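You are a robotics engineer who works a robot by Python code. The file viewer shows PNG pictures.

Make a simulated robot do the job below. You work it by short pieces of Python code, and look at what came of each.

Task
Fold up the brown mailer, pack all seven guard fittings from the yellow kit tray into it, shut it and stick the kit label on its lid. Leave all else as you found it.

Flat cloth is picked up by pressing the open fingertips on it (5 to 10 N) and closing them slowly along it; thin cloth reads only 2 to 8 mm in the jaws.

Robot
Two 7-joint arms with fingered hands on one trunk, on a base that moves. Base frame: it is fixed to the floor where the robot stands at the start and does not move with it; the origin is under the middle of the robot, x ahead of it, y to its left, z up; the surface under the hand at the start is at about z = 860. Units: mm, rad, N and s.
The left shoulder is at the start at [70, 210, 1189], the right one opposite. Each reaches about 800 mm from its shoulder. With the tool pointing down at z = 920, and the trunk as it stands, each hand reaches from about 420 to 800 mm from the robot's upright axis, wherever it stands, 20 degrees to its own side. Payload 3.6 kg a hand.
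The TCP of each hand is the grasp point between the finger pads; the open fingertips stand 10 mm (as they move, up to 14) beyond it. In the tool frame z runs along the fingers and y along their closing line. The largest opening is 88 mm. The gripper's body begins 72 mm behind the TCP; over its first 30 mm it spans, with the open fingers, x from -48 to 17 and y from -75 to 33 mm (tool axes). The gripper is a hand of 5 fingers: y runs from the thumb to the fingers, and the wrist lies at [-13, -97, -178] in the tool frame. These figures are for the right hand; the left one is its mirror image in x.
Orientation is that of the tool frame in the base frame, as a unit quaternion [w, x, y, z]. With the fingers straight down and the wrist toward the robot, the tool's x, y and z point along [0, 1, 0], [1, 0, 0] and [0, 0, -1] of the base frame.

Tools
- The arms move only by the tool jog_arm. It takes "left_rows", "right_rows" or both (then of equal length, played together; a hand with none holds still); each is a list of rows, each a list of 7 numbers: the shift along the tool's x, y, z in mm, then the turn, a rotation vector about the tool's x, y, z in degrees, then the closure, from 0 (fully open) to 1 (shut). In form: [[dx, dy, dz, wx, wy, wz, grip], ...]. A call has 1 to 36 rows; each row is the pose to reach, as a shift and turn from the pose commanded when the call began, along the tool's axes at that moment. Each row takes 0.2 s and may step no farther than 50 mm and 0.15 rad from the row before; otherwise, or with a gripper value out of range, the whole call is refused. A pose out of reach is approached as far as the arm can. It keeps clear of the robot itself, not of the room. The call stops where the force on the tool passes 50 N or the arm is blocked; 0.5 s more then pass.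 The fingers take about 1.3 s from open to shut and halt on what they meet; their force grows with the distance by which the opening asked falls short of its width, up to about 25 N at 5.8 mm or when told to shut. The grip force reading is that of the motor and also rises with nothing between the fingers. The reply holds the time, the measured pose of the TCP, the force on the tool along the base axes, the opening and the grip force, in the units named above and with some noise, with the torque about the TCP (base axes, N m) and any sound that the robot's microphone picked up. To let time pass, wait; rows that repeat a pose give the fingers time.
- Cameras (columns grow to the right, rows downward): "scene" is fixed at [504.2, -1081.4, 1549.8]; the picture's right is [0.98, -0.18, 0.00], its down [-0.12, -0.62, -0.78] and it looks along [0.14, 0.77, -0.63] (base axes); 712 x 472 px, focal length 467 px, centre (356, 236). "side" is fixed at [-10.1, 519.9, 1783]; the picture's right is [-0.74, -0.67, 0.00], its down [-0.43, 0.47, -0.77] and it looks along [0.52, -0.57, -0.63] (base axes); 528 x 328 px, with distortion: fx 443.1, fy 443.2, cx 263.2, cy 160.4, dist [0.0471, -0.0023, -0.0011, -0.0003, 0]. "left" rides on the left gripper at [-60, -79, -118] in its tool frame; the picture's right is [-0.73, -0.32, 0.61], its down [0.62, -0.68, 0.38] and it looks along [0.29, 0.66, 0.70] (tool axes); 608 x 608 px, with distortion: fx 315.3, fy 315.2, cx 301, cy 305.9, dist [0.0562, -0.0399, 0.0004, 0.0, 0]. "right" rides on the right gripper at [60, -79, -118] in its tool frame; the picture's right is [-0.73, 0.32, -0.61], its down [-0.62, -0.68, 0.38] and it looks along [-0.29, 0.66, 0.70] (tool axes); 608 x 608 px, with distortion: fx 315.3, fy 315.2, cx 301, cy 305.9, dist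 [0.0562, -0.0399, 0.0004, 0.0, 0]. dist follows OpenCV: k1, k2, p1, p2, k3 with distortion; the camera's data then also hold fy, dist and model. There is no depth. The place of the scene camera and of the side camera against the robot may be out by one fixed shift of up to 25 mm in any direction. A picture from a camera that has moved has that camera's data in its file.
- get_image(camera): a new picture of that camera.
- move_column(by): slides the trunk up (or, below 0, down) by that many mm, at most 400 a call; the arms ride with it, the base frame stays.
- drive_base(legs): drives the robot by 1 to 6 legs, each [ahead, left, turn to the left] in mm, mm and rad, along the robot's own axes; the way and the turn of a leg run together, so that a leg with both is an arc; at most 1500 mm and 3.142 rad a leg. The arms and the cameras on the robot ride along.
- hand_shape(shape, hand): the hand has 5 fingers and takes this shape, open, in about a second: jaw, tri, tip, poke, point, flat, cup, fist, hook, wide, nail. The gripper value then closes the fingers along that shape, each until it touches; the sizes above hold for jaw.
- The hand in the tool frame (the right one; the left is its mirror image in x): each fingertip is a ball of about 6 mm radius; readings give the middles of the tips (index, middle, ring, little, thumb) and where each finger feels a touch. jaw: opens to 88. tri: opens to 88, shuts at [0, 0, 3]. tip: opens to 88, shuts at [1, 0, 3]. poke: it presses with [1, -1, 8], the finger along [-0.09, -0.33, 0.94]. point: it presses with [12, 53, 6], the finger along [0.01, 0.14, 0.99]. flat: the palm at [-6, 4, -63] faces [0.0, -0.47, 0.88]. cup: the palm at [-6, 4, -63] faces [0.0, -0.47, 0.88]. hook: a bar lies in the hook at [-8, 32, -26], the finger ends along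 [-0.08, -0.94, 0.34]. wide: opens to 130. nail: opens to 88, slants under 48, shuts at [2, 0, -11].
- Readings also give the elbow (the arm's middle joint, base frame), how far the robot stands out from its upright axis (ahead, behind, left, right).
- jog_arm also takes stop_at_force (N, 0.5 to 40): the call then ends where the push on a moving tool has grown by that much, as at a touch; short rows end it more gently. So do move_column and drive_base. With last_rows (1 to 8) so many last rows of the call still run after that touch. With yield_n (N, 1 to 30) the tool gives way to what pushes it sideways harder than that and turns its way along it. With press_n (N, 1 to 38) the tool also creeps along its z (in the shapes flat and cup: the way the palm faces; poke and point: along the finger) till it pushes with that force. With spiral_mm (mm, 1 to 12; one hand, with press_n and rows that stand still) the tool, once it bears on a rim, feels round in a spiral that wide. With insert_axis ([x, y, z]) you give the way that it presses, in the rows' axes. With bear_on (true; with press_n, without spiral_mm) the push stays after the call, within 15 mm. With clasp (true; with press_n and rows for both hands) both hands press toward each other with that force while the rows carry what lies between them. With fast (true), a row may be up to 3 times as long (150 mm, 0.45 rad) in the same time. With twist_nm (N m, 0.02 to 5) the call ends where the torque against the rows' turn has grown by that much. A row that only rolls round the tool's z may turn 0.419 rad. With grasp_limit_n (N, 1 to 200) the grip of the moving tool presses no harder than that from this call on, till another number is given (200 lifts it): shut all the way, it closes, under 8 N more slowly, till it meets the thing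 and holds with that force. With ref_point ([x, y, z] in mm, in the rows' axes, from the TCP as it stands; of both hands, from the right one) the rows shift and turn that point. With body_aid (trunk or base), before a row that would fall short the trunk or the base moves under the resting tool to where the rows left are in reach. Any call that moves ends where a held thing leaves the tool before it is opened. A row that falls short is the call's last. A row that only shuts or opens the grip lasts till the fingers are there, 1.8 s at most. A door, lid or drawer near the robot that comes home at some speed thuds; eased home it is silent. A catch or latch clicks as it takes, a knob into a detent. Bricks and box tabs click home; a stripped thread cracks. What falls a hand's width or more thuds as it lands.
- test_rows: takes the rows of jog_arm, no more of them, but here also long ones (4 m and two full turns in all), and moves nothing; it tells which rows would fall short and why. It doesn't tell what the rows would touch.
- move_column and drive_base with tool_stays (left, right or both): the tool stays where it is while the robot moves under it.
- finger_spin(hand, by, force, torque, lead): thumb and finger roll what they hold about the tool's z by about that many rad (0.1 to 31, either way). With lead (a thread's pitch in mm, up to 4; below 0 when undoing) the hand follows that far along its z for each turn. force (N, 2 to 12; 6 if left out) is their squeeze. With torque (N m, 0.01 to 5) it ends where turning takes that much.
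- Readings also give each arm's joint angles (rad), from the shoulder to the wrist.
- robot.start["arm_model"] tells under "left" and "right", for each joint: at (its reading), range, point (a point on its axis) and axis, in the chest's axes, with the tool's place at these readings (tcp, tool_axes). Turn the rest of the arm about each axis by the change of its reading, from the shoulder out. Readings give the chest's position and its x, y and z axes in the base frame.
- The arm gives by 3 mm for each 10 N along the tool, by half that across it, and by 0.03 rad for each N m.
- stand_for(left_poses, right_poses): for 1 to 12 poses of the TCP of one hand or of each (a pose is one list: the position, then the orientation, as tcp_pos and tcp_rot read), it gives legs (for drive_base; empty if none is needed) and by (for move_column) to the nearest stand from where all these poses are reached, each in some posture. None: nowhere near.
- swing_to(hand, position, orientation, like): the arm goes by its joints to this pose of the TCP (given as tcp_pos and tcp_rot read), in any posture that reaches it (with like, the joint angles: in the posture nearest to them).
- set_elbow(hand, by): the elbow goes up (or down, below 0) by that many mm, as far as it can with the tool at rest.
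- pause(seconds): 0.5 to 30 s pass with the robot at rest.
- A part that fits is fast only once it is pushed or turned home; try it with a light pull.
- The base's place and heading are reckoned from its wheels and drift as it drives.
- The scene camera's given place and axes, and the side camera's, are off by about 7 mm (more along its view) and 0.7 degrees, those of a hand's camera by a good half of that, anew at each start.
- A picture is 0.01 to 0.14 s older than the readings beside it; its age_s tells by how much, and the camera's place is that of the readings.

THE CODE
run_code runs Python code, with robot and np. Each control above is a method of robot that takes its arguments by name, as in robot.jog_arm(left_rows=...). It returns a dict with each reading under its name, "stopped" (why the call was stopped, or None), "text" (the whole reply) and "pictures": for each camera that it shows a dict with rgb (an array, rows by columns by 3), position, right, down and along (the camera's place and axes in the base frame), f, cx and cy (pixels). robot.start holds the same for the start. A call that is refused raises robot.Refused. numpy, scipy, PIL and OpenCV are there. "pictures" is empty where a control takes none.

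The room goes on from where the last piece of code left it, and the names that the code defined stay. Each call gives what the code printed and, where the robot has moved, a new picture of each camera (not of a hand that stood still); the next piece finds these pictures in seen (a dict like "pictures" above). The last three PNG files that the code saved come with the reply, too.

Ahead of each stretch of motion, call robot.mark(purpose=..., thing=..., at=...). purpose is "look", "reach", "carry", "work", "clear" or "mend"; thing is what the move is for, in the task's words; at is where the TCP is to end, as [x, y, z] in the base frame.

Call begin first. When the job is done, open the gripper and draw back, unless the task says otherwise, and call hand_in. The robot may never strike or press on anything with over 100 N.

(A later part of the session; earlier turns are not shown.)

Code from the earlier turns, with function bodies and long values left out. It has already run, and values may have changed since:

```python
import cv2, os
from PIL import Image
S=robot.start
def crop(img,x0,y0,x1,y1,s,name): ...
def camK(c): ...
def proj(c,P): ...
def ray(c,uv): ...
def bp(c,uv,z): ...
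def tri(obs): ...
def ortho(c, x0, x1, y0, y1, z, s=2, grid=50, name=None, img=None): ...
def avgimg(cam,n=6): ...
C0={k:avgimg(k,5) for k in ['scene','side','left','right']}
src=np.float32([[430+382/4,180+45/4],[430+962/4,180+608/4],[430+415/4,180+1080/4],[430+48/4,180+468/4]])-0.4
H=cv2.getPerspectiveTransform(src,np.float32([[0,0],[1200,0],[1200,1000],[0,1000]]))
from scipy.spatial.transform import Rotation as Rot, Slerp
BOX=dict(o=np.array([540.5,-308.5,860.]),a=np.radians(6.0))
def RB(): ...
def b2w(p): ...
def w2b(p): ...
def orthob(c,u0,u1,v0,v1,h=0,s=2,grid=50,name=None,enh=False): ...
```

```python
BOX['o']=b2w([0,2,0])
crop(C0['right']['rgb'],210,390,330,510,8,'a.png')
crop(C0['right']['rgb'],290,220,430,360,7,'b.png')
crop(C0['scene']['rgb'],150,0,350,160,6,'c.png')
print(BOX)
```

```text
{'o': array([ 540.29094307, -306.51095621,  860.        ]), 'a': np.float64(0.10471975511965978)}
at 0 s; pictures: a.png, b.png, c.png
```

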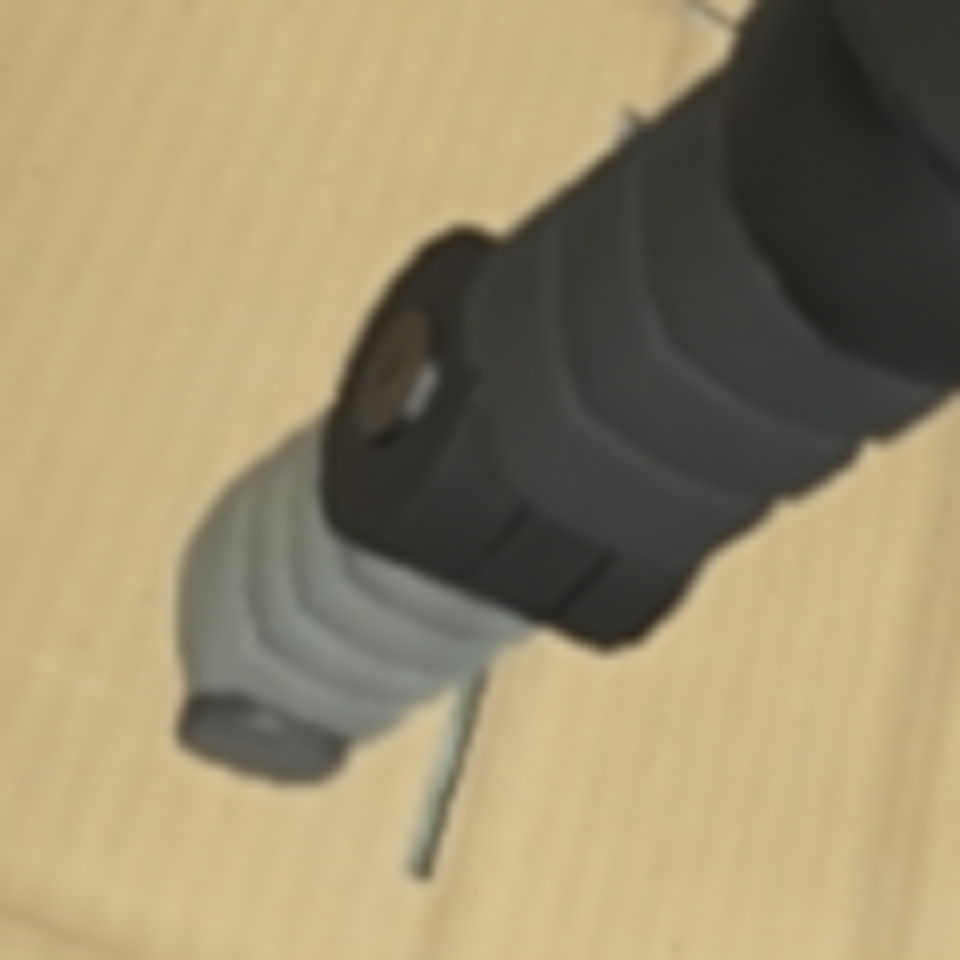

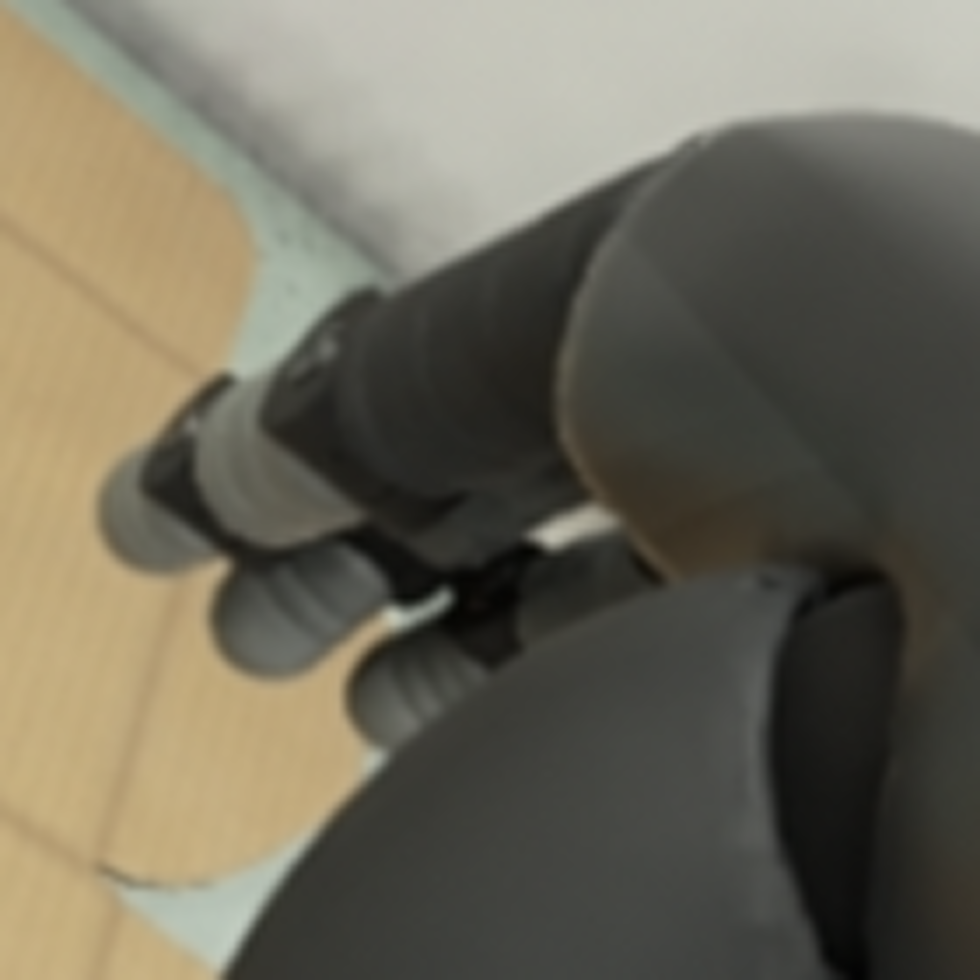

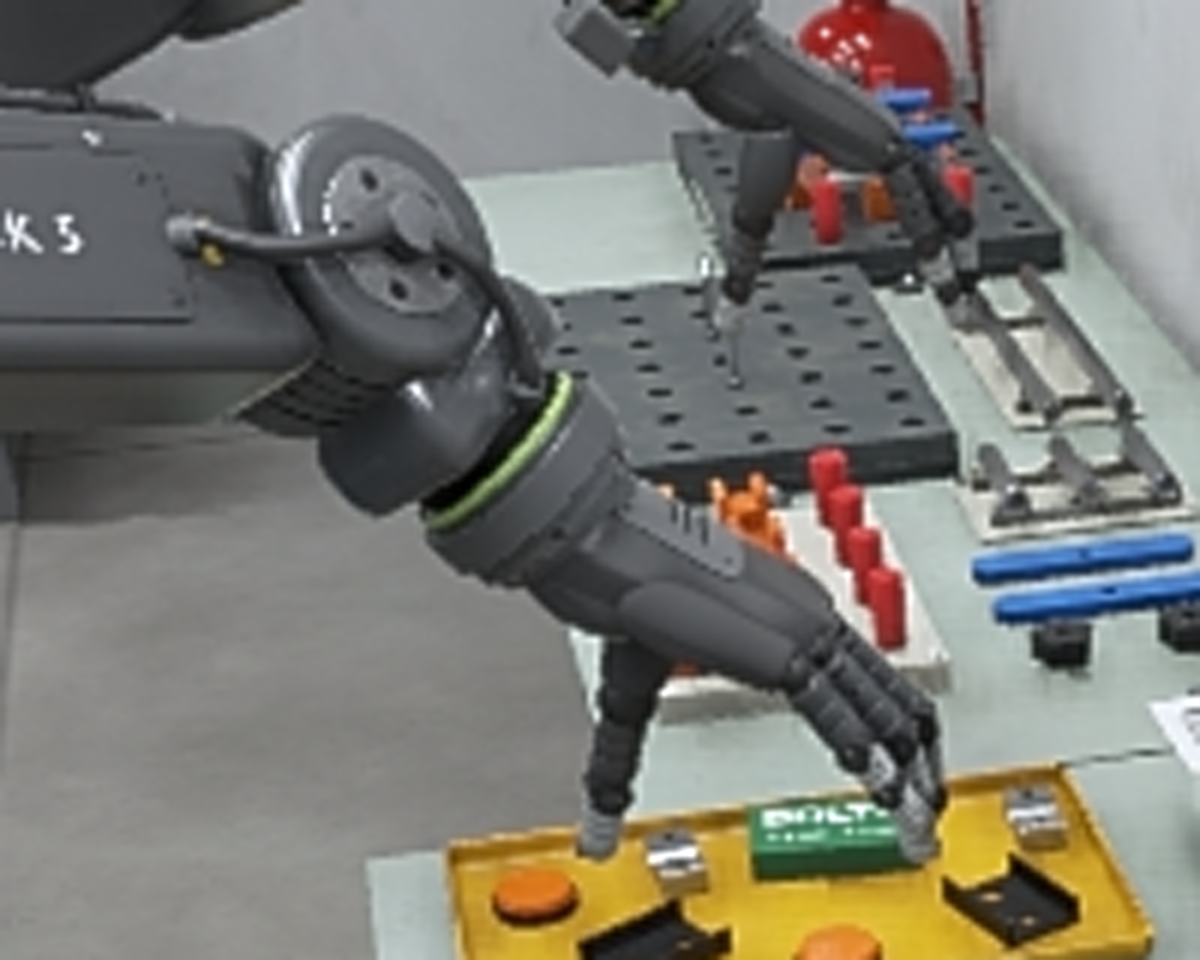

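```python
def q2R(q): return Rot.from_quat([q[1],q[2],q[3],q[0]]).as_matrix()
def R2q(R):
    q=Rot.from_matrix(R).as_quat(); return [q[3],q[0],q[1],q[2]]
def tipsw(st,h): return np.array(st[h+'_fingertips'])@q2R(st[h+'_tcp_rot']).T+np.array(st[h+'_tcp_pos'])
def overlay(c,pts,box,s,name,rad=6,lines=()):
    x0,y0,x1,y1=box
    im=cv2.resize(c['rgb'][y0:y1,x0:x1],None,fx=s,fy=s,interpolation=cv2.INTER_CUBIC)
    f=lambda uv:tuple(np.round((np.array(uv)-[x0,y0]+0.5)*s-0.5).astype(int).tolist())
    for p in pts:
        uv=proj(c,p); d=(np.array(p)-c['position'])@np.array(c['along'])
        if d>0: cv2.circle(im,f(uv),max(2,int(rad*c['f']/d*s)),(255,0,0),1)
    for L in lines:
        L=np.array(L,float)
        for a,b in zip(L[:-1],L[1:]):
            pp=np.linspace(a,b,8)
            if (((pp-c['position'])@np.array(c['along']))<10).any(): continue
            q=proj(c,pp)
            for i in range(7): cv2.line(im,f(q[i]),f(q[i+1]),(0,0,255),1,cv2.LINE_AA)
    if name: Image.fromarray(im).save(name)
    return im
overlay(C0['right'],tipsw(S,'right'),(200,250,400,510),4,'a.png')
overlay(C0['left'],tipsw(S,'left'),(200,250,400,510),4,'b.png')
overlay(C0['side'],np.r_[tipsw(S,'right'),tipsw(S,'left')],(120,90,380,240),5,'c.png');
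```

```text
at 0 s; pictures: a.png, b.png, c.png
```

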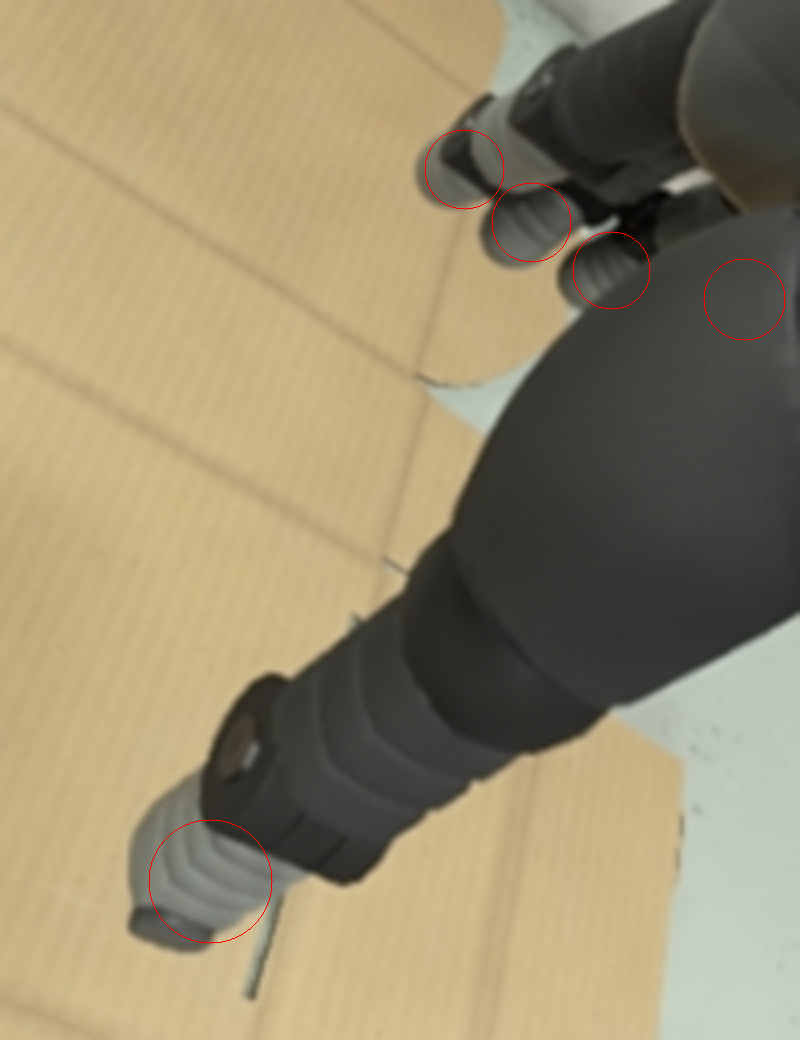

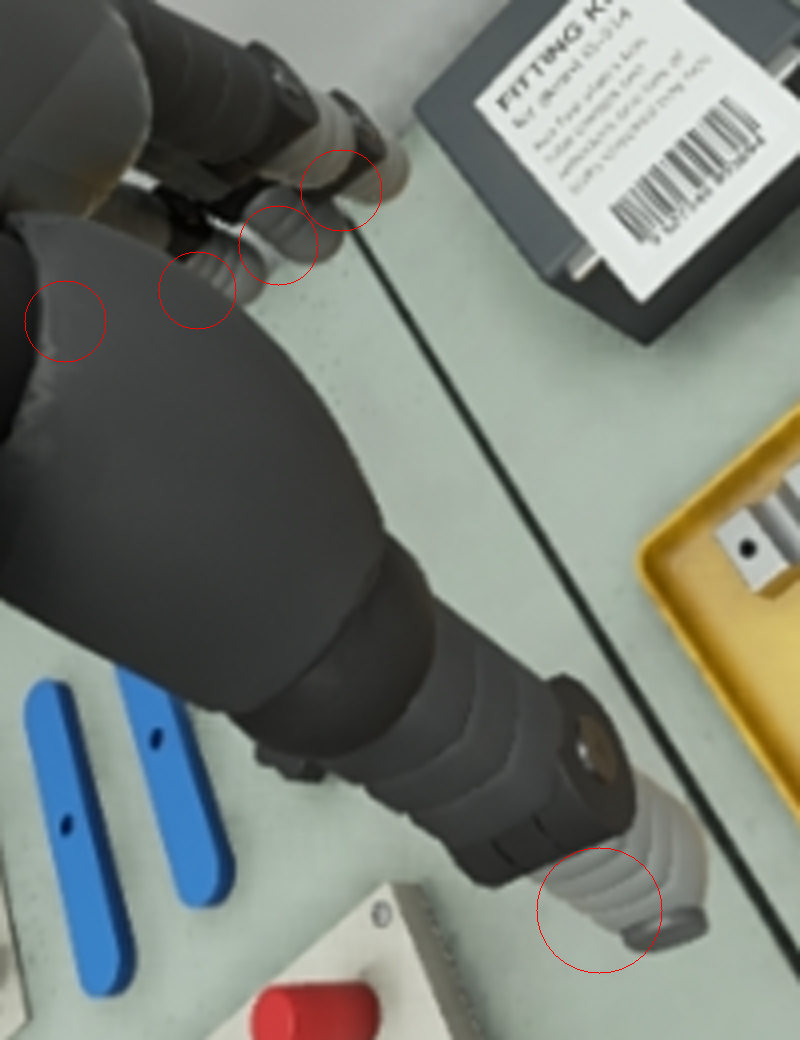

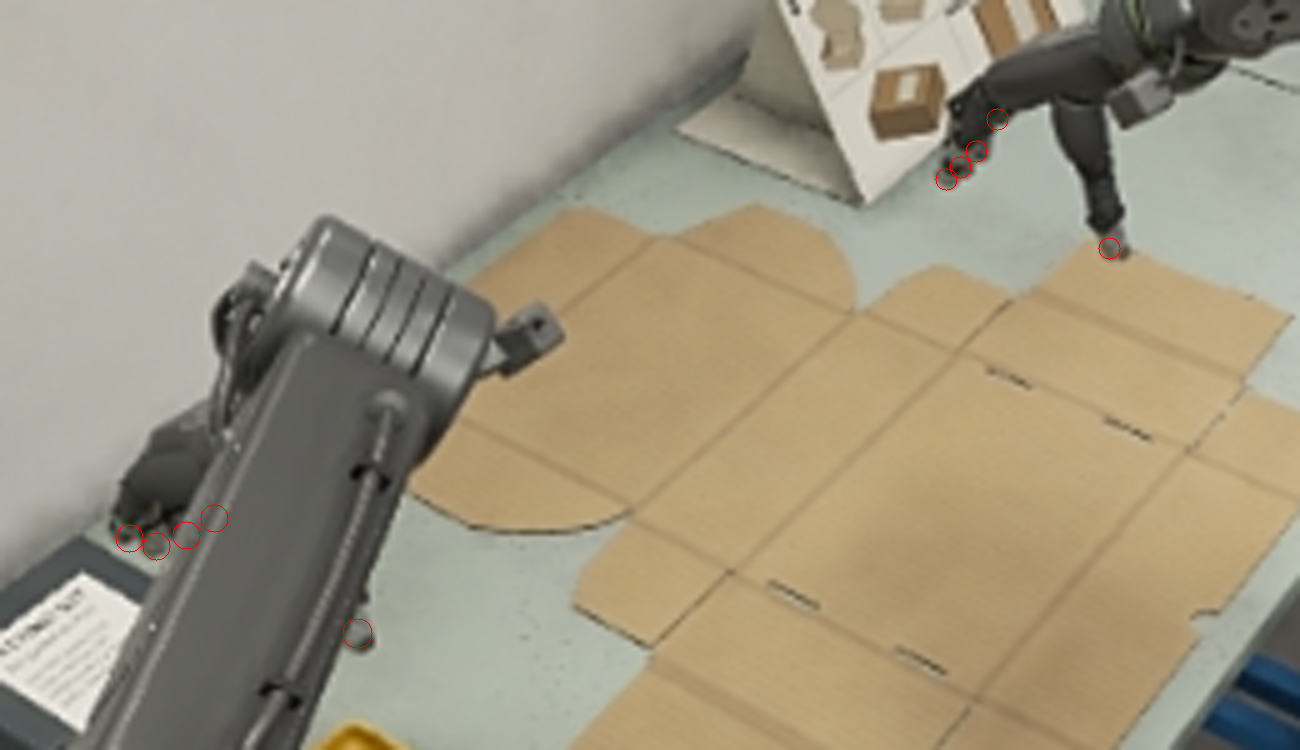

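```python
from scipy.optimize import least_squares
oldo=np.array([540.5,-308.5,860.])
def o2px(cam,px):
    p=np.array([430-px[1]/2,320-px[0]/2,3.])@RB().T+oldo
    return proj(C0[cam],p)
def l2px(px): return proj(C0['left'],[950-px[1]/1.5,450-px[0]/1.5,860])
def s2px(px): return (np.array(px)+0.5)/4-0.5+[210,160]
F={ 'slFL':((395,945),(391,952),(280,233),None),
'slBL':((395,775),(391,778),(420,209),None),
'slFR':((877,945),(879,951),(359,513),None),
'slBR':(None,(878,779),(524,478),None),
'notch':((636,1156),(635,1164),None,None),
'lidBL':((403,542),(396,542),(609,181),None),
'lidBR':((867,542),(868,541),(741,433),None),
'flapL':((403,233),None,(835,141),(917,149)),
'flapR':(None,(866,226),(1003,372),None),
'wingL':((267,294),None,(758,92),(814,210)),
'sLb':(None,(46,716),(413,62),(692,543)),
'sLf':(None,(46,1019),(193,96),None),
'sRb':((1213,710),None,(691,720),None),
'sRf':((1213,1010),(1217,1019),(364,799),None),
'eFR':((886,1024),(890,1032),(283,539),None),
'eBL':((388,696),(381,697),(484,196),None)}
OBS=[]
for i,(k,v) in enumerate(F.items()):
    if v[0]: OBS.append((i,'right',o2px('right',v[0])))
    if v[1]: OBS.append((i,'side',o2px('side',v[1])))
    if v[2]: OBS.append((i,'scene',s2px(v[2])))
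    if v[3]: OBS.append((i,'left',l2px(v[3])))
tR=tipsw(S,'right');tL=tipsw(S,'left')
c4=lambda p:(np.array(p)+.5)/4-.5+[200,250]
TOBS=[(tR[0],'right',c4((457,171))),(tR[1],'right',c4((521,228))),(tR[2],'right',c4((598,275))),(tR[4],'right',c4((192,872))),
      (tL[0],'left',c4((369,165))),(tL[1],'left',c4((303,224))),(tL[2],'left',c4((228,270))),(tL[4],'left',c4((645,870))),
      (tR[4],'scene',np.array([150+599/6-.5,838/6-.5])),(tR[4],'side',np.array([120+1113/5-.4,90+246/5-.4])),(tL[4],'side',np.array([120+359/5-.4,90+636/5-.4])),
      (tL[4],'scene',np.array([150+724/6-.5,322/6-.5]))]
def corr(c,d):
    K,dd,R,t=camK(c); c=dict(c)
    R2=Rot.from_rotvec(d[3:]).as_matrix()@R
    c['position']=t+d[:3]@R; c['right'],c['down'],c['along']=R2
    return c
cams=['right','left','side','scene']
sig={'right':(3,.005),'left':(3,.005),'side':(12,.009),'scene':(15,.009)}
def unpack(x): return {c:corr(C0[c],x[6*i:6*i+6]) for i,c in enumerate(cams)},x[24],x[25:].reshape(-1,2)
def res(x):
    cc,z,P=unpack(x); r=[]
    for i,c,uv in OBS: r+=list((proj(cc[c],[*P[i],z])-uv)/0.5)
    for p,c,uv in TOBS: r+=list((proj(cc[c],p)-uv)/1.0)
    for i,c in enumerate(cams): r+=list(x[6*i:6*i+3]/sig[c][0])+list(x[6*i+3:6*i+6]/sig[c][1])
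    r.append((z-862)/6)
    return np.array(r)
P_init=[bp(C0[c],uv,862)[:2] for i in range(len(F)) for (j,c,uv) in [next(o for o in OBS if o[0]==i)]]
sol=least_squares(res,np.r_[np.zeros(24),862,np.ravel(P_init)],loss='soft_l1',x_scale='jac')
cc,zt,PP=unpack(sol.x)
np.set_printoptions(suppress=True,precision=2,linewidth=160)
print(zt,np.sqrt(np.mean(sol.fun**2)))
CORR={c:sol.x[6*i:6*i+6] for i,c in enumerate(cams)}
for c in cams: print(c,CORR[c][:3],np.degrees(CORR[c][3:]))
for k,p in zip(F,PP): print(k,w2b([*p,zt]))
print(sol.fun[2*len(OBS):2*len(OBS)+2*len(TOBS)])
```

```text
859.4425530082394 0.594601842640557
right [ 2.08 -0.15 -2.78] [-0.18  0.17 -0.04]
left [-4.32  2.71 -0.72] [ 0.17 -0.09 -0.2 ]
side [-0.01 -0.71  3.92] [ 0.04  0.1  -0.07]
scene [  4.05  20.87 -17.51] [0.68 0.12 0.1 ]
slFL [-42.07 121.82  -0.56]
slBL [ 44.54 122.06  -0.56]
slFR [ -41.68 -122.83   -0.56]
slBR [  44.73 -121.55   -0.56]
notch [-149.04   -1.02   -0.56]
lidBL [163.63 118.31  -0.56]
lidBR [ 164.32 -118.74   -0.56]
flapL [320.54 118.33  -0.56]
flapR [ 320.99 -116.06   -0.56]
wingL [289.91 188.42  -0.56]
sLb [ 76.7  293.47  -0.56]
sLf [-74.54 292.57  -0.56]
sRb [  77.78 -293.04   -0.56]
sRf [ -74.13 -293.24   -0.56]
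eFR [ -81.78 -127.95   -0.56]
eBL [ 85.06 125.76  -0.56]
[-1.01  0.9  -0.44 -0.37  0.04 -0.25  1.28  0.09  0.01  0.65  0.72 -0.23 -0.85 -0.25 -0.23  0.07 -0.49 -0.38  0.24  0.15  0.19 -0.16  0.28 -0.27]
at 0 s; pictures: none, as the robot has not moved
```

```python
BOX['o']=b2w([1.5,0,0]); BOX['o'][2]=857.5
def fix(name,c): return corr(c,CORR[name])
CC={k:fix(k,v) for k,v in C0.items()}
ortho(CC['scene'],-900,500,-1000,700,0,0.7,grid=100,name='a.png')
ortho(CC['side'],-900,500,-1200,500,0,0.7,grid=100,name='b.png')
orthob(CC['scene'],-230,430,-450,560,1,1.4,name='c.png',enh=True);
```

```text
at 0 s; pictures: a.png, b.png, c.png
```

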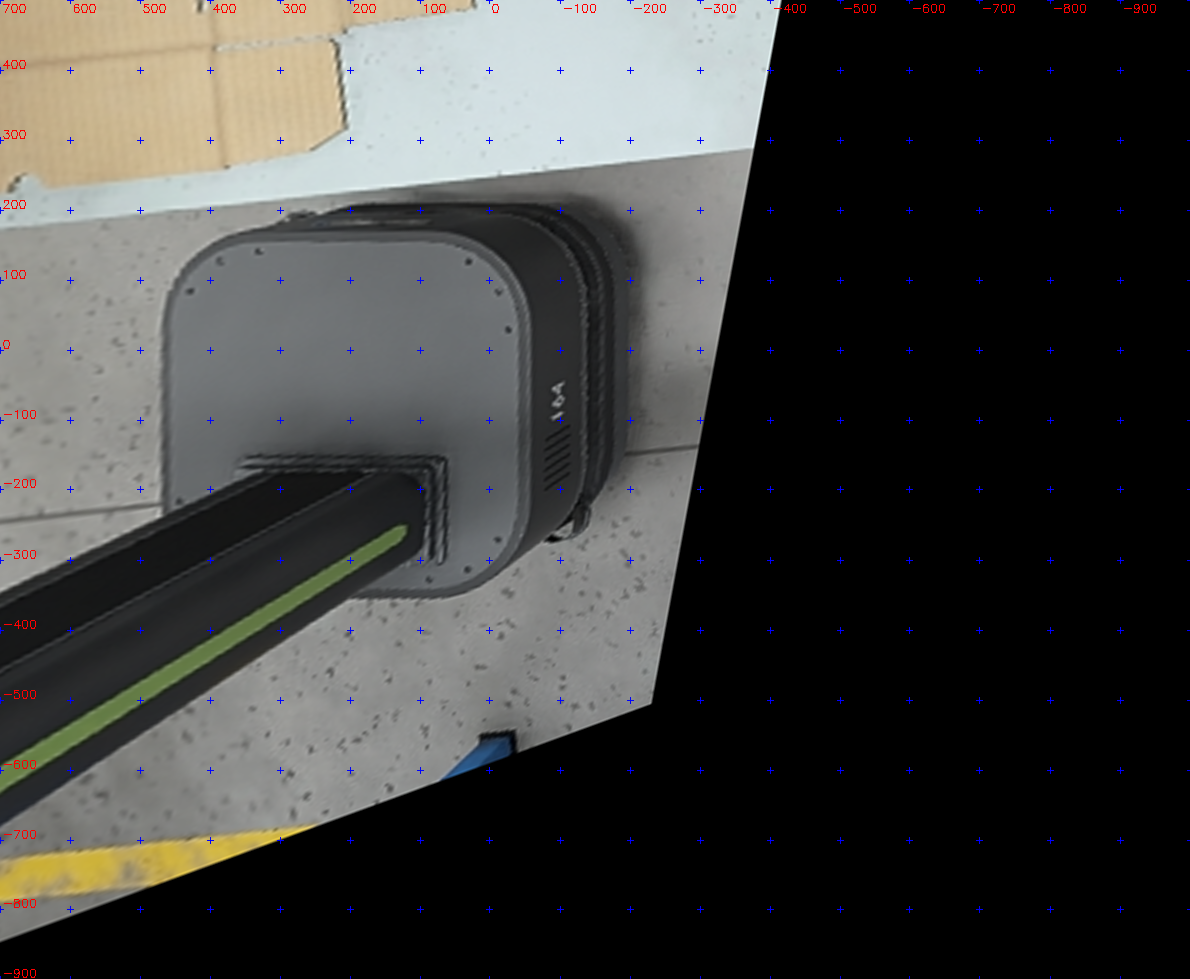

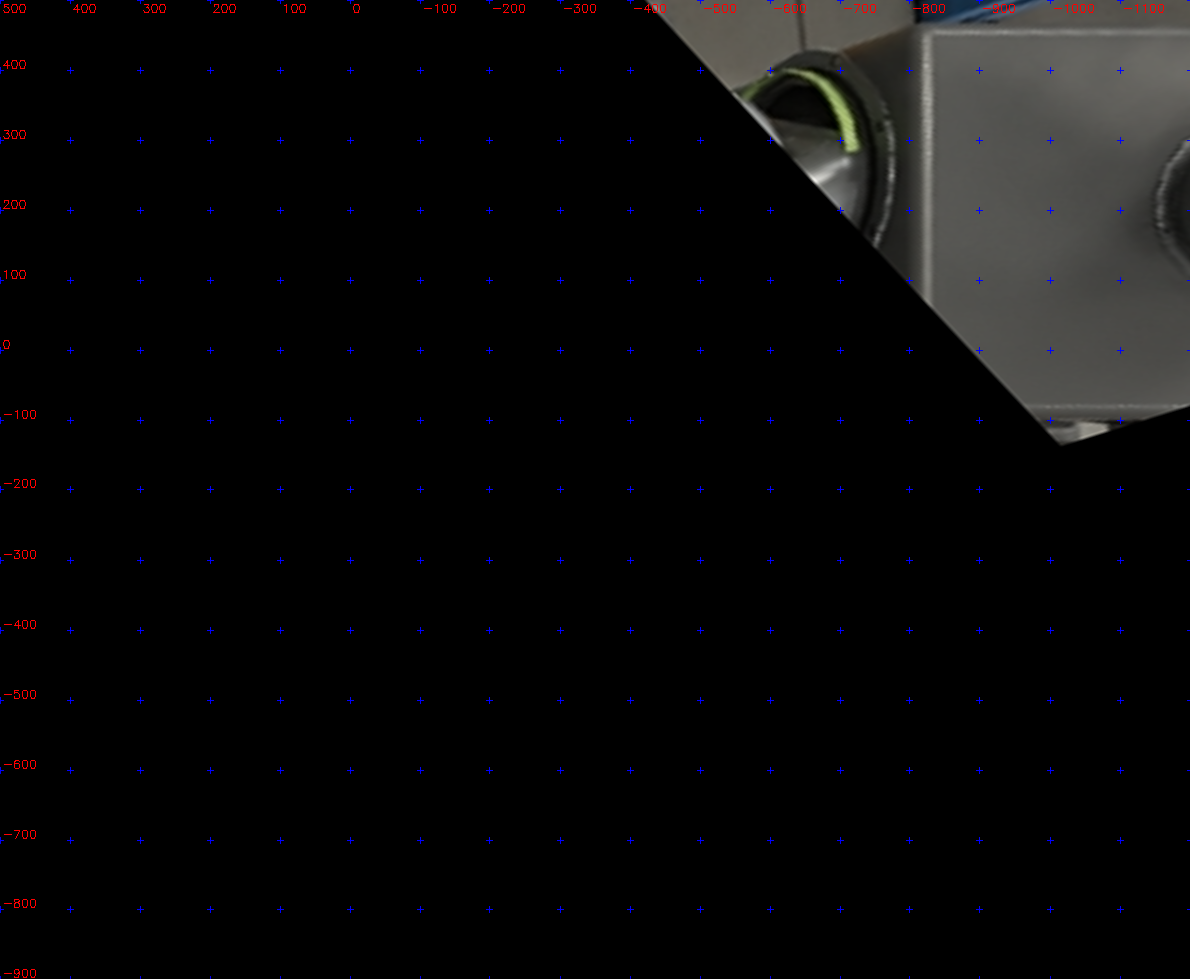

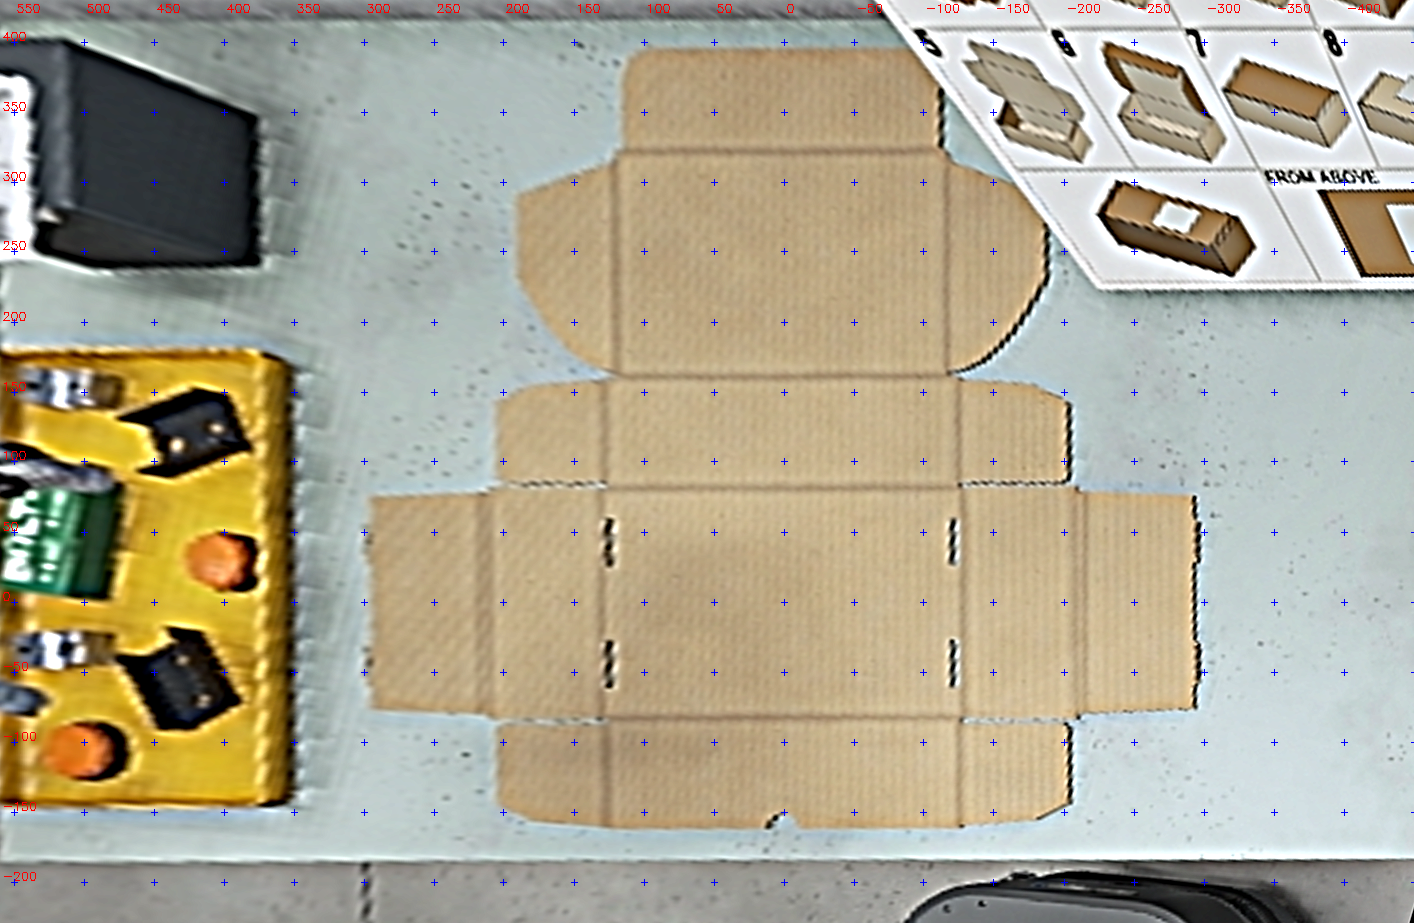

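```python
BOX['o']=b2w([0,1.5,0])
R0=np.array([[0,1,0],[1,0,0],[0,0,-1.]])
def ori(yaw=0,tilt=0,roll=0,a=None):
    a=BOX['a'] if a is None else a
    return Rot.from_euler('z',a+np.radians(yaw)).as_matrix()@R0@Rot.from_euler('y',roll,degrees=True).as_matrix()@Rot.from_euler('x',-tilt,degrees=True).as_matrix()
def mir(h,p): p=np.array(p,float); return p*[-1,1,1] if h=='left' else p
THUMB=np.array([0,-49.5,1.]); MID=np.array([-9,50,3.]); FING=np.array([-2,49.5,3.])
def pose(p,yaw=0,tilt=0,roll=0,pt=(0,0,0),g=0.):
    R=ori(yaw,tilt,roll); return (b2w(p)-R@np.array(pt,float),R,g)
ST=dict(S); CMD={}; GR={'left':0.,'right':0.}
def meas(h): return np.array(ST[h+'_tcp_pos'],float),q2R(ST[h+'_tcp_rot'])
def sync(h=None):
    for k in ([h] if h else ['left','right']): CMD[k]=meas(k)
sync()
def torows(h,poses,base=None):
    p0,Rb=base or CMD[h]
    return [[*(Rb.T@(p-p0)).tolist(),*np.degrees(Rot.from_matrix(Rb.T@R).as_rotvec()).tolist(),float(np.clip(g,0,1))] for p,R,g in poses]
def dense(keys,blend=30.,ds=2.):
    # polyline through key poses with rounded corners; returns dense list
    P=[];Q=[];G=[]
    for (p0,Ra,g0),(p1,Rb,g1) in zip(keys[:-1],keys[1:]):
        rv=Rot.from_matrix(Ra.T@Rb).as_rotvec()
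        n=max(1,int(np.ceil(max(np.linalg.norm(p1-p0),np.linalg.norm(rv)*250,abs(g1-g0)*60)/ds)))
        for t in np.arange(n)/n:
            P.append(p0+(p1-p0)*t);Q.append(Rot.from_matrix(Ra@Rot.from_rotvec(rv*t).as_matrix()).as_quat());G.append(g0+(g1-g0)*t)
    P.append(keys[-1][0]);Q.append(Rot.from_matrix(keys[-1][1]).as_quat());G.append(keys[-1][2])
    P=np.array(P);Q=np.array(Q);G=np.array(G)
    for i in range(1,len(Q)):
        if Q[i]@Q[i-1]<0: Q[i]*=-1
    A=np.c_[P,Q,G]; k=int(blend/ds); B=A.copy()
    for i in range(len(A)):
        w=min(k,i,len(A)-1-i); B[i]=A[i-w:i+w+1].mean(0)
    return B
def path(h,keys,v=35.,w=0.13,blend=25.,n=None,start=None,ease=True):
    st=start or (CMD[h][0],CMD[h][1],GR[h])
    B=dense([st]+list(keys),blend)
    r=Rot.from_quat(B[:,3:7]); 
    d=np.maximum.reduce([np.linalg.norm(np.diff(B[:,:3],axis=0),axis=1)/v,(r[:-1].inv()*r[1:]).magnitude()/w,np.abs(np.diff(B[:,7]))/0.2,np.full(len(B)-1,1e-6)])
    s=np.r_[0,np.cumsum(d)]; T=s[-1]
    m=max(1,int(np.ceil(T+(0.9 if ease and T>1.5 else 0))))
    if n: m=max(m,n)
    wt=np.ones(m)
    if ease and m>2: wt[0]=0.6; wt[-1]=0.5
    t=np.cumsum(wt)/wt.sum()*T
    out=np.stack([np.interp(t,s,B[:,j]) for j in range(8)],1)
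    return [(o[:3],Rot.from_quat(o[3:7]).as_matrix(),o[7]) for o in out]
def show(r,hands=('left','right')):
    print('t',r.get('time_s'),'stopped:',r.get('stopped'))
    for h in hands:
        p,R=meas(h); 
        e=(p-CMD[h][0])@RB(); ea=np.degrees(Rot.from_matrix(R@CMD[h][1].T).magnitude())
        print(h,'tcp',w2b(p),'err',e,round(ea,1),'F',np.array(ST[h+'_contact_force'])@RB(),'w',ST[h+'_width'],'gf',ST[h+'_grasp_force'],'elb',w2b(ST[h+'_elbow']).round(),'q',np.array(ST[h+'_joint angles']))
    known=('time_s','left_tcp','right_tcp','left_contact','right_contact','left_torque','right_torque','left_width','right_width','left_grasp','right_grasp','left_shape','right_shape','left_fingertips','right_fingertips','left_joint','right_joint','left_elbow','right_elbow','trunk travel','robot x','stands out','chest')
    for l in r['text'].splitlines():
        if not l.startswith(known): print('  >',l)
LOG=[]
def upd(r):
    for k,v in r.items():
        if k!='pictures': ST[k]=v
    LOG.append({k:v for k,v in r.items() if k!='pictures'})
def run(L=None,R=None,quiet=False,**kw):
    if L and R:
        n=max(len(L),len(R)); L=L+[L[-1]]*(n-len(L)); R=R+[R[-1]]*(n-len(R))
    n=len(L or R); r=None
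    for i in range(0,n,36):
        a={}
        if L: a['left_rows']=torows('left',L[i:i+36])
        if R: a['right_rows']=torows('right',R[i:i+36])
        r=robot.jog_arm(**a,**kw); upd(r)
        for h,Pp in (('left',L),('right',R)):
            if Pp:
                e=Pp[i:i+36][-1]; GR[h]=float(np.clip(e[2],0,1))
                if r['stopped'] or 'press_n' in kw or 'yield_n' in kw: sync(h)
                else: CMD[h]=(e[0],e[1])
        if r['stopped']: break
    if not quiet: show(r,[h for h,Pp in (('left',L),('right',R)) if Pp] if not kw.get('both') else ('left','right'))
    return r
def test(h,poses):
    r=robot.test_rows(**{h+'_rows':torows(h,poses)}); print(r['text']); return r
def mark(p,t,pz): robot.mark(purpose=p,thing=t,at=[float(x) for x in pz[0]])
# ---- arm model
AM=S['arm_model']
def fk(h,q):
    m=AM[h]; R=np.eye(3); t=np.zeros(3); pts=[];axs=[]
    for i in range(7):
        p=np.array(m['point'][i]);a=np.array(m['axis'][i])
        pts.append(R@p+t);axs.append(R@a)
        Ri=Rot.from_rotvec(a/np.linalg.norm(a)*(q[i]-m['at'][i])).as_matrix()
        t=R@(p-Ri@p)+t; R=R@Ri
    return R@np.array(m['tcp'])+t,R@np.array(m['tool_axes']).T,np.array(pts),np.array(axs)
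def chest(): return np.array(ST['chest position']),np.array(ST['chest axes']).T
def ik(h,p,R,q0,ch=None):
    cp,cR=ch or chest(); pl=cR.T@(p-cp); Rl=cR.T@R; rg=np.array(AM[h]['range'])
    def f(q):
        a,b,_,_=fk(h,q); return np.r_[a-pl,200*Rot.from_matrix(b@Rl.T).as_rotvec(),0.5*(q-q0)]
    s=least_squares(f,np.clip(q0,rg[:,0]+.011,rg[:,1]-.011),bounds=(rg[:,0]+.01,rg[:,1]-.01))
    return s.x,np.linalg.norm(s.fun[:6]),fk(h,s.x)[2]@cR.T+cp
# virtual: box centre 500 ahead of the robot
keep=dict(BOX); BOX.update(o=np.array([500.,0,857.5]),a=0.)
test('left',[pose([190,80,60]),pose([190,80,11]),pose([40,80,11]),pose([-15,80,11]),pose([-15,80,11],tilt=15),pose([0,60,11],yaw=-90)])
test('right',[pose([-200,-70,60],20,45,pt=THUMB),pose([-148,-70,-12],20,45,pt=THUMB),pose([-56,-70,60],20,45,pt=THUMB),pose([-58,-278,-12],90,45,pt=THUMB),pose([-20,-135,150],90,45,pt=THUMB),pose([0,-120,30],90,0),pose([200,-100,20],90,45,pt=[0,90,-15])])
BOX.update(keep)
```

```text
every row is in reach
left fingertips at the last pose, as now bent (base frame): [[494.0, 11.0, 867.0], [508.0, 10.0, 866.0], [522.0, 10.0, 869.0], [535.0, 12.0, 885.0], [500.0, 110.0, 868.0]]
right hand would fall short: row 1, 2, 3, 4, 5, 6, 7 (row 1: joint 4 at its end (1 is at the shoulder); short by 220.0 mm and 0.576 rad; no clear posture reaches the last pose from here; it does with the base 100.0 mm ahead and 0.0 to the left and the trunk moved by -300.0; with body_aid the robot looks for a place from which the rows are in reach)
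right fingertips at the last pose, as now bent (base frame): [[694.0, -116.0, 838.0], [708.0, -115.0, 838.0], [722.0, -117.0, 840.0], [735.0, -130.0, 850.0], [699.0, -187.0, 768.0]]
at 0 s; pictures: scene, side
```

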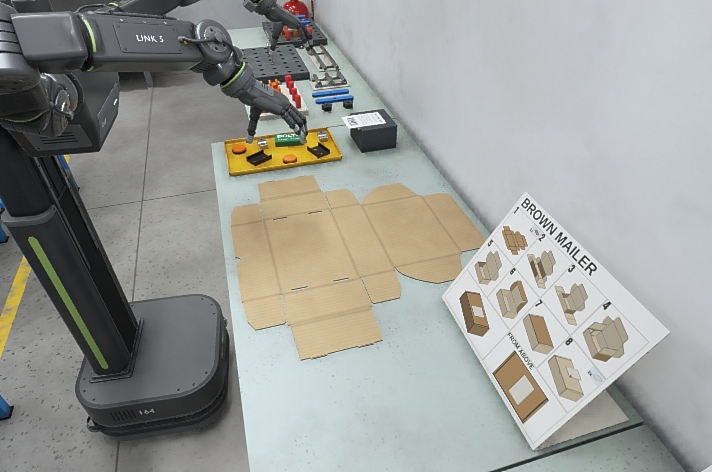

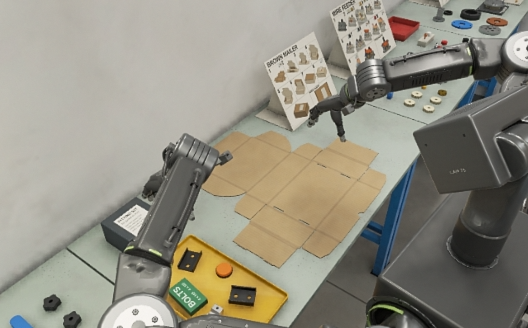

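```python
rng=np.random.default_rng(0)
def ikall(h,pz,ch=None,n=14):
    rg=np.array(AM[h]['range']); out=[]
    cp,cR=ch or chest(); pl=cR.T@(pz[0]-cp); Rl=cR.T@pz[1]; mid=rg.mean(1); hw=(rg[:,1]-rg[:,0])/2
    def f(q):
        a,b,_,_=fk(h,q); return np.r_[a-pl,200*Rot.from_matrix(b@Rl.T).as_rotvec(),3*((q-mid)/hw)**5]
    for i in range(n):
        s=least_squares(f,mid+hw*rng.uniform(-.7,.7,7),bounds=(rg[:,0],rg[:,1]),max_nfev=60)
        e=np.linalg.norm(s.fun[:6]); m=np.min(np.minimum(s.x-rg[:,0],rg[:,1]-s.x))
        if e<2 and not any(np.abs(s.x-o[0]).max()<0.3 for o in out): out.append((s.x,m,fk(h,s.x)[2]@cR.T+cp))
    return sorted(out,key=lambda o:-o[1])
keep=dict(BOX); BOX.update(o=np.array([500.,0,857.5]),a=0.)
import time; t0=time.time()
TP=[('front0',pose([-148,-70,-12],20,45,pt=THUMB)),('front0b',pose([-148,-70,-12],0,30,pt=THUMB)),('front1',pose([-56,-70,60],20,45,pt=THUMB)),('side0',pose([-58,-278,-12],90,45,pt=THUMB)),('side0b',pose([-58,-278,-12],70,35,pt=THUMB)),('side1',pose([-20,-135,150],90,45,pt=THUMB)),('lock',pose([0,-120,30],90,0)),('flat',pose([200,-100,20],90,-8,pt=[0,90,-15]))]
for nm,pz in TP:
    for dz in (0,):
        o=ikall('right',pz,(np.array([3.7,0,1190.+dz]),np.eye(3)),5)
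        print(nm,dz,'wrist',(pz[0]+pz[1]@[-13,-97,-178]).round())
        for q,m,pts in o[:3]: print('   ',q,round(m,2),'elb',pts[3].round())
BOX.update(keep); print(time.time()-t0)
```

```text
front0 0 wrist [ 206. -137.  938.]
    [-0.65 -0.19 -0.19  2.31 -2.47  0.42  2.2 ] 0.2 elb [ -86. -147.  933.]
    [-0.01  0.75 -1.02  2.31  2.17  0.84 -1.77] 0.2 elb [  83. -402.  950.]
    [-0.29  0.57 -0.71  2.31 -0.89 -0.6   1.1 ] 0.2 elb [  16. -359.  926.]
front0b 0 wrist [221. -83. 977.]
    [-0.37  0.13 -0.59  2.33 -0.74 -0.95  0.65] 0.19 elb [ -16. -233.  896.]
front1 0 wrist [ 298. -137. 1010.]
    [ 0.38  0.74 -1.    2.29 -0.49 -0.92  1.19] 0.22 elb [ 175. -399.  971.]
    [ 0.09  0.53 -0.66  2.29 -0.35 -0.78  0.78] 0.22 elb [ 118. -349.  919.]
side0 0 wrist [ 455. -438.  938.]
    [ 1.04  1.09 -1.66  1.29 -0.08  1.29  0.99] 0.13 elb [ 215. -468. 1104.]
    [ 0.54  1.   -0.85  1.29  2.64 -1.37 -1.88] 0.05 elb [ 182. -457. 1044.]
side0b 0 wrist [ 406. -415.  965.]
    [ 0.65  1.24 -1.16  1.63 -0.32  0.77  1.25] 0.65 elb [ 156. -491. 1098.]
    [ 0.09  0.92 -0.25  1.63  2.16 -1.03 -1.46] 0.38 elb [ 117. -449. 1002.]
    [ 1.57  1.17 -2.36  1.63 -2.79 -0.77 -2.38] 0.07 elb [ 209. -484. 1171.]
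side1 0 wrist [ 493. -295. 1100.]
    [ 1.2   1.01 -1.36  1.69 -0.32  0.89  1.58] 0.52 elb [ 248. -454. 1129.]
    [-1.06  2.42  0.48  1.69 -2.42 -1.03 -2.34] 0.09 elb [ 292. -401. 1286.]
lock 0 wrist [ 513. -217. 1066.]
    [ 1.38  0.78 -1.7   1.6  -1.17  0.88  2.15] 0.53 elb [ 303. -406. 1142.]
flat 0 wrist [ 713. -262. 1065.]
8.539155960083008
at 0 s; pictures: none, as the robot has not moved
```

```python
def leg_to(xy,th):
    x,y,a=ST['robot x, y, heading']; d=np.array(xy[:2])-[x,y]; t=th-a
    d=np.array([[np.cos(a),np.sin(a)],[-np.sin(a),np.cos(a)]])@d
    if abs(t)>1e-4:
        V=np.array([[np.sin(t)/t,-(1-np.cos(t))/t],[(1-np.cos(t))/t,np.sin(t)/t]]); d=np.linalg.solve(V,d)
    return [float(d[0]),float(d[1]),float(t)]
lg=leg_to(b2w([-580,0,0]),BOX['a']); print(lg)
robot.mark(purpose='reach',thing='brown mailer',at=b2w([-20,165,280]).tolist())
r=robot.drive_base(legs=[lg]); upd(r); sync(); show(r); print(ST['robot x, y, heading'],w2b(ST['chest position']),ST['stands out'])
```

```text
[-50.14410647837108, -362.9045127683558, 0.10871975511965978]
t 2.6 stopped: None
left tcp [-14.84 170.95 279.7 ] err [0. 0. 0.] 0.0 F [-0.41 -0.06 -0.3 ] w 87.9 gf 0.2 elb [-283.  416.  402.] q [ 1.87  0.8  -1.55  1.83  1.28 -1.41  1.05]
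right tcp [ -71.79 -266.59  263.7 ] err [0. 0. 0.] 0.0 F [-0.28  0.23 -0.3 ] w 87.8 gf 0.0 elb [-407. -446.  501.] q [-0.36  2.21  0.45  2.07  1.58 -0.86  0.95]
[-27.8, -363.7, 0.118] [-569.38    1.59  330.7 ] [624.0, 267.0, 476.0, 527.0]
at 3 s; pictures: scene, right, left, side
```

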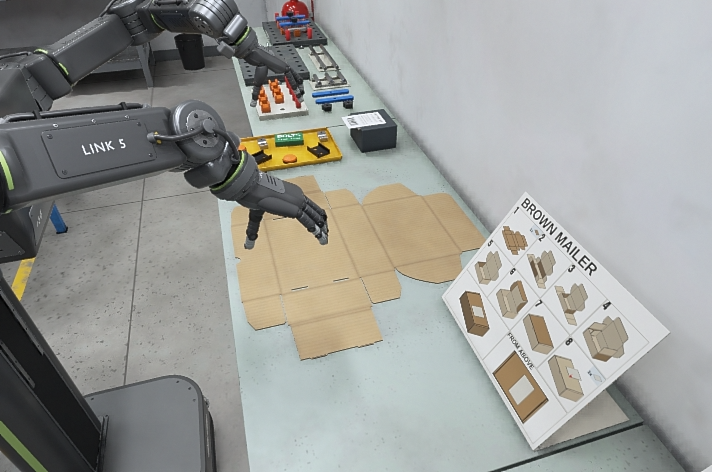

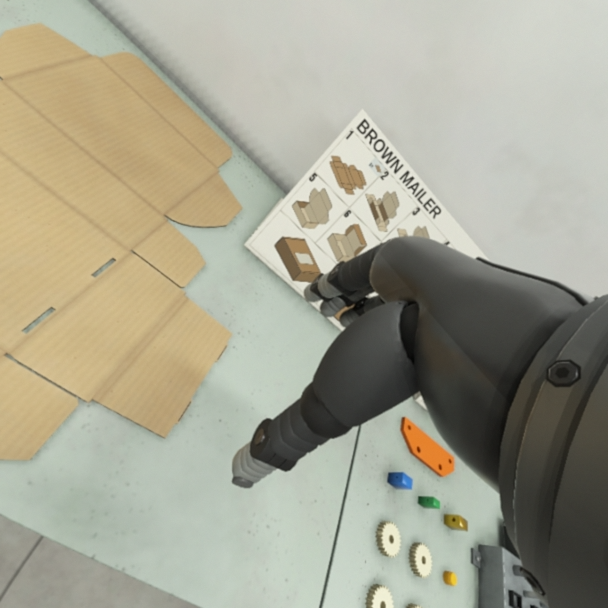

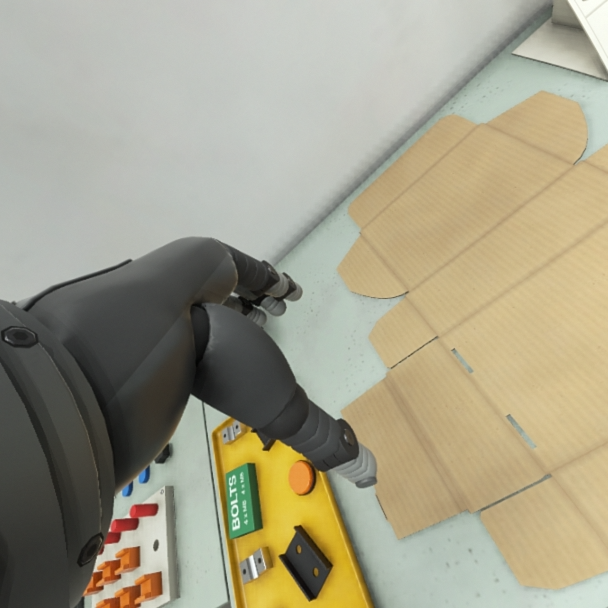

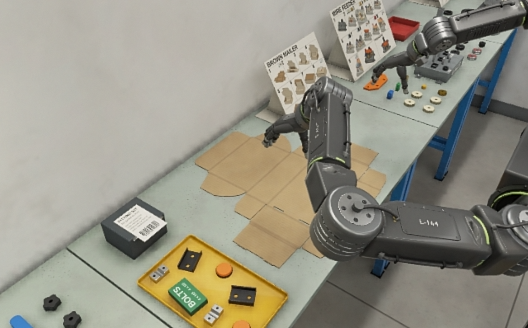

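```python
D=dict(hu=81.5,hv=127.5,he=125.,H=79.5,Ll=158.,lv=118.,W=69.,Fl=72.,fv=112.,So=79.,St=7.,Si=79.,iu=76.,E=77.5)
A0=dict(front=0,back=0,lid=0,flap=0,wL=0,wR=0,eFL=0,eFR=0,eBL=0,eBR=0,oL=0,oR=0,sL=0,sR=0,iL=0,iR=0,tilt=0)
EDGE=[-185.]
def child(Fr,p,d,ang):
    # frame: origin o, axes columns (a,b,n); hinge through local p, outward local direction d
    o,M=Fr; d=np.array([*d,0.]); n=np.array([0,0,1.]); t=np.cross(n,d); a=np.radians(ang)
    d2=d*np.cos(a)+n*np.sin(a); n2=n*np.cos(a)-d*np.sin(a)
    return (o+M@np.array([*p,0.]),M@np.stack([d2,t,n2],1))
def panels(A=None,h0=1.3,**kw):
    A={**A0,**(A or {}),**kw}; d=D; out={}; FR={}
    Rt=Rot.from_euler('y',-A['tilt'],degrees=True).as_matrix(); e=np.array([EDGE[0],0,0])
    base=(e+Rt@(np.array([0,0,h0])-e),Rt)
    def add(n,Fr,poly): out[n]=np.array([Fr[0]+Fr[1]@[x,y,0] for x,y in poly]); FR[n]=Fr
    rect=lambda L,w,w2=None:[(0,-w),(L,-(w2 or w)),(L,w2 or w),(0,w)]
    add('base',base,[(-d['hu'],-d['hv']),(d['hu'],-d['hv']),(d['hu'],d['hv']),(-d['hu'],d['hv'])])
    for nm,sg in (('front',-1),('back',1)):
        Fr=child(base,(sg*d['hu'],0),(sg,0),A[nm]); add(nm,Fr,rect(d['H'],d['he']))
        for s,sv in (('L',1),('R',-1)):
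            k='e'+nm[0].upper()+s; y=sv*sg
            E=child(Fr,(0,y*d['he']),(0,y),A[k]); 
            add(k,E,[(x,-y*t) for x,t in [(0,3),(d['E'],3),(d['E'],62),(55,74),(0,77)]])
    Ld=child(FR['back'],(d['H'],0),(1,0),A['lid']); add('lid',Ld,rect(d['Ll'],d['lv']))
    add('flap',child(Ld,(d['Ll'],0),(1,0),A['flap']),[(0,-d['fv']),(58,-d['fv']),(d['Fl'],-d['fv']+14),(d['Fl'],d['fv']-14),(58,d['fv']),(0,d['fv'])])
    for s,y in (('L',1),('R',-1)):
        add('w'+s,child(Ld,(0,y*d['lv']),(0,y),A['w'+s]),[(x,-y*t) for x,t in [(0,2),(18,6),(38,21),(55,43),(d['W'],68),(d['W'],127),(0,152)]])
        O=child(base,(0,y*d['hv']),(0,y),A['o'+s]); add('o'+s,O,rect(d['So'],d['hu']))
        T=child(O,(d['So'],0),(1,0),A['s'+s]); add('s'+s,T,rect(d['St'],78))
        add('i'+s,child(T,(d['St'],0),(1,0),A['i'+s]),rect(d['Si'],78,d['iu']))
    panels.FR=FR
    return out
def blines(A=None,**kw): return [b2w(np.r_[p,p[:1]]) for p in panels(A,**kw).values()]
DRIFT=dict(t=np.zeros(3),a=0.,c=np.zeros(3))   # fixed cameras -> odometry frame
def cam(name,src=None):
    c=fix(name,(src or seen)[name])
    if name in('scene','side'):
        Rz=Rot.from_euler('z',DRIFT['a']).as_matrix()
        c['position']=Rz@(c['position']-DRIFT['c'])+DRIFT['c']+DRIFT['t']
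        for k in('right','down','along'): c[k]=Rz@c[k]
    return c
def view(name,A=None,s=2,box=None,out=None,src=None,tips=True,extra=(),**kw):
    c=cam(name,src); hh,ww=c['rgb'].shape[:2]
    pts=np.r_[tipsw(ST,'left'),tipsw(ST,'right')] if tips else []
    return overlay(c,pts,box or (0,0,ww,hh),s,out or name+'.png',lines=blines(A,**kw)+list(extra))
C1=dict(seen)
view('left',box=(300,60,608,608),s=2.2); view('right',box=(0,0,400,500),s=2.2); view('scene',box=(200,150,500,370),s=4);
```

```text
at 3 s; pictures: left.png, right.png, scene.png
```

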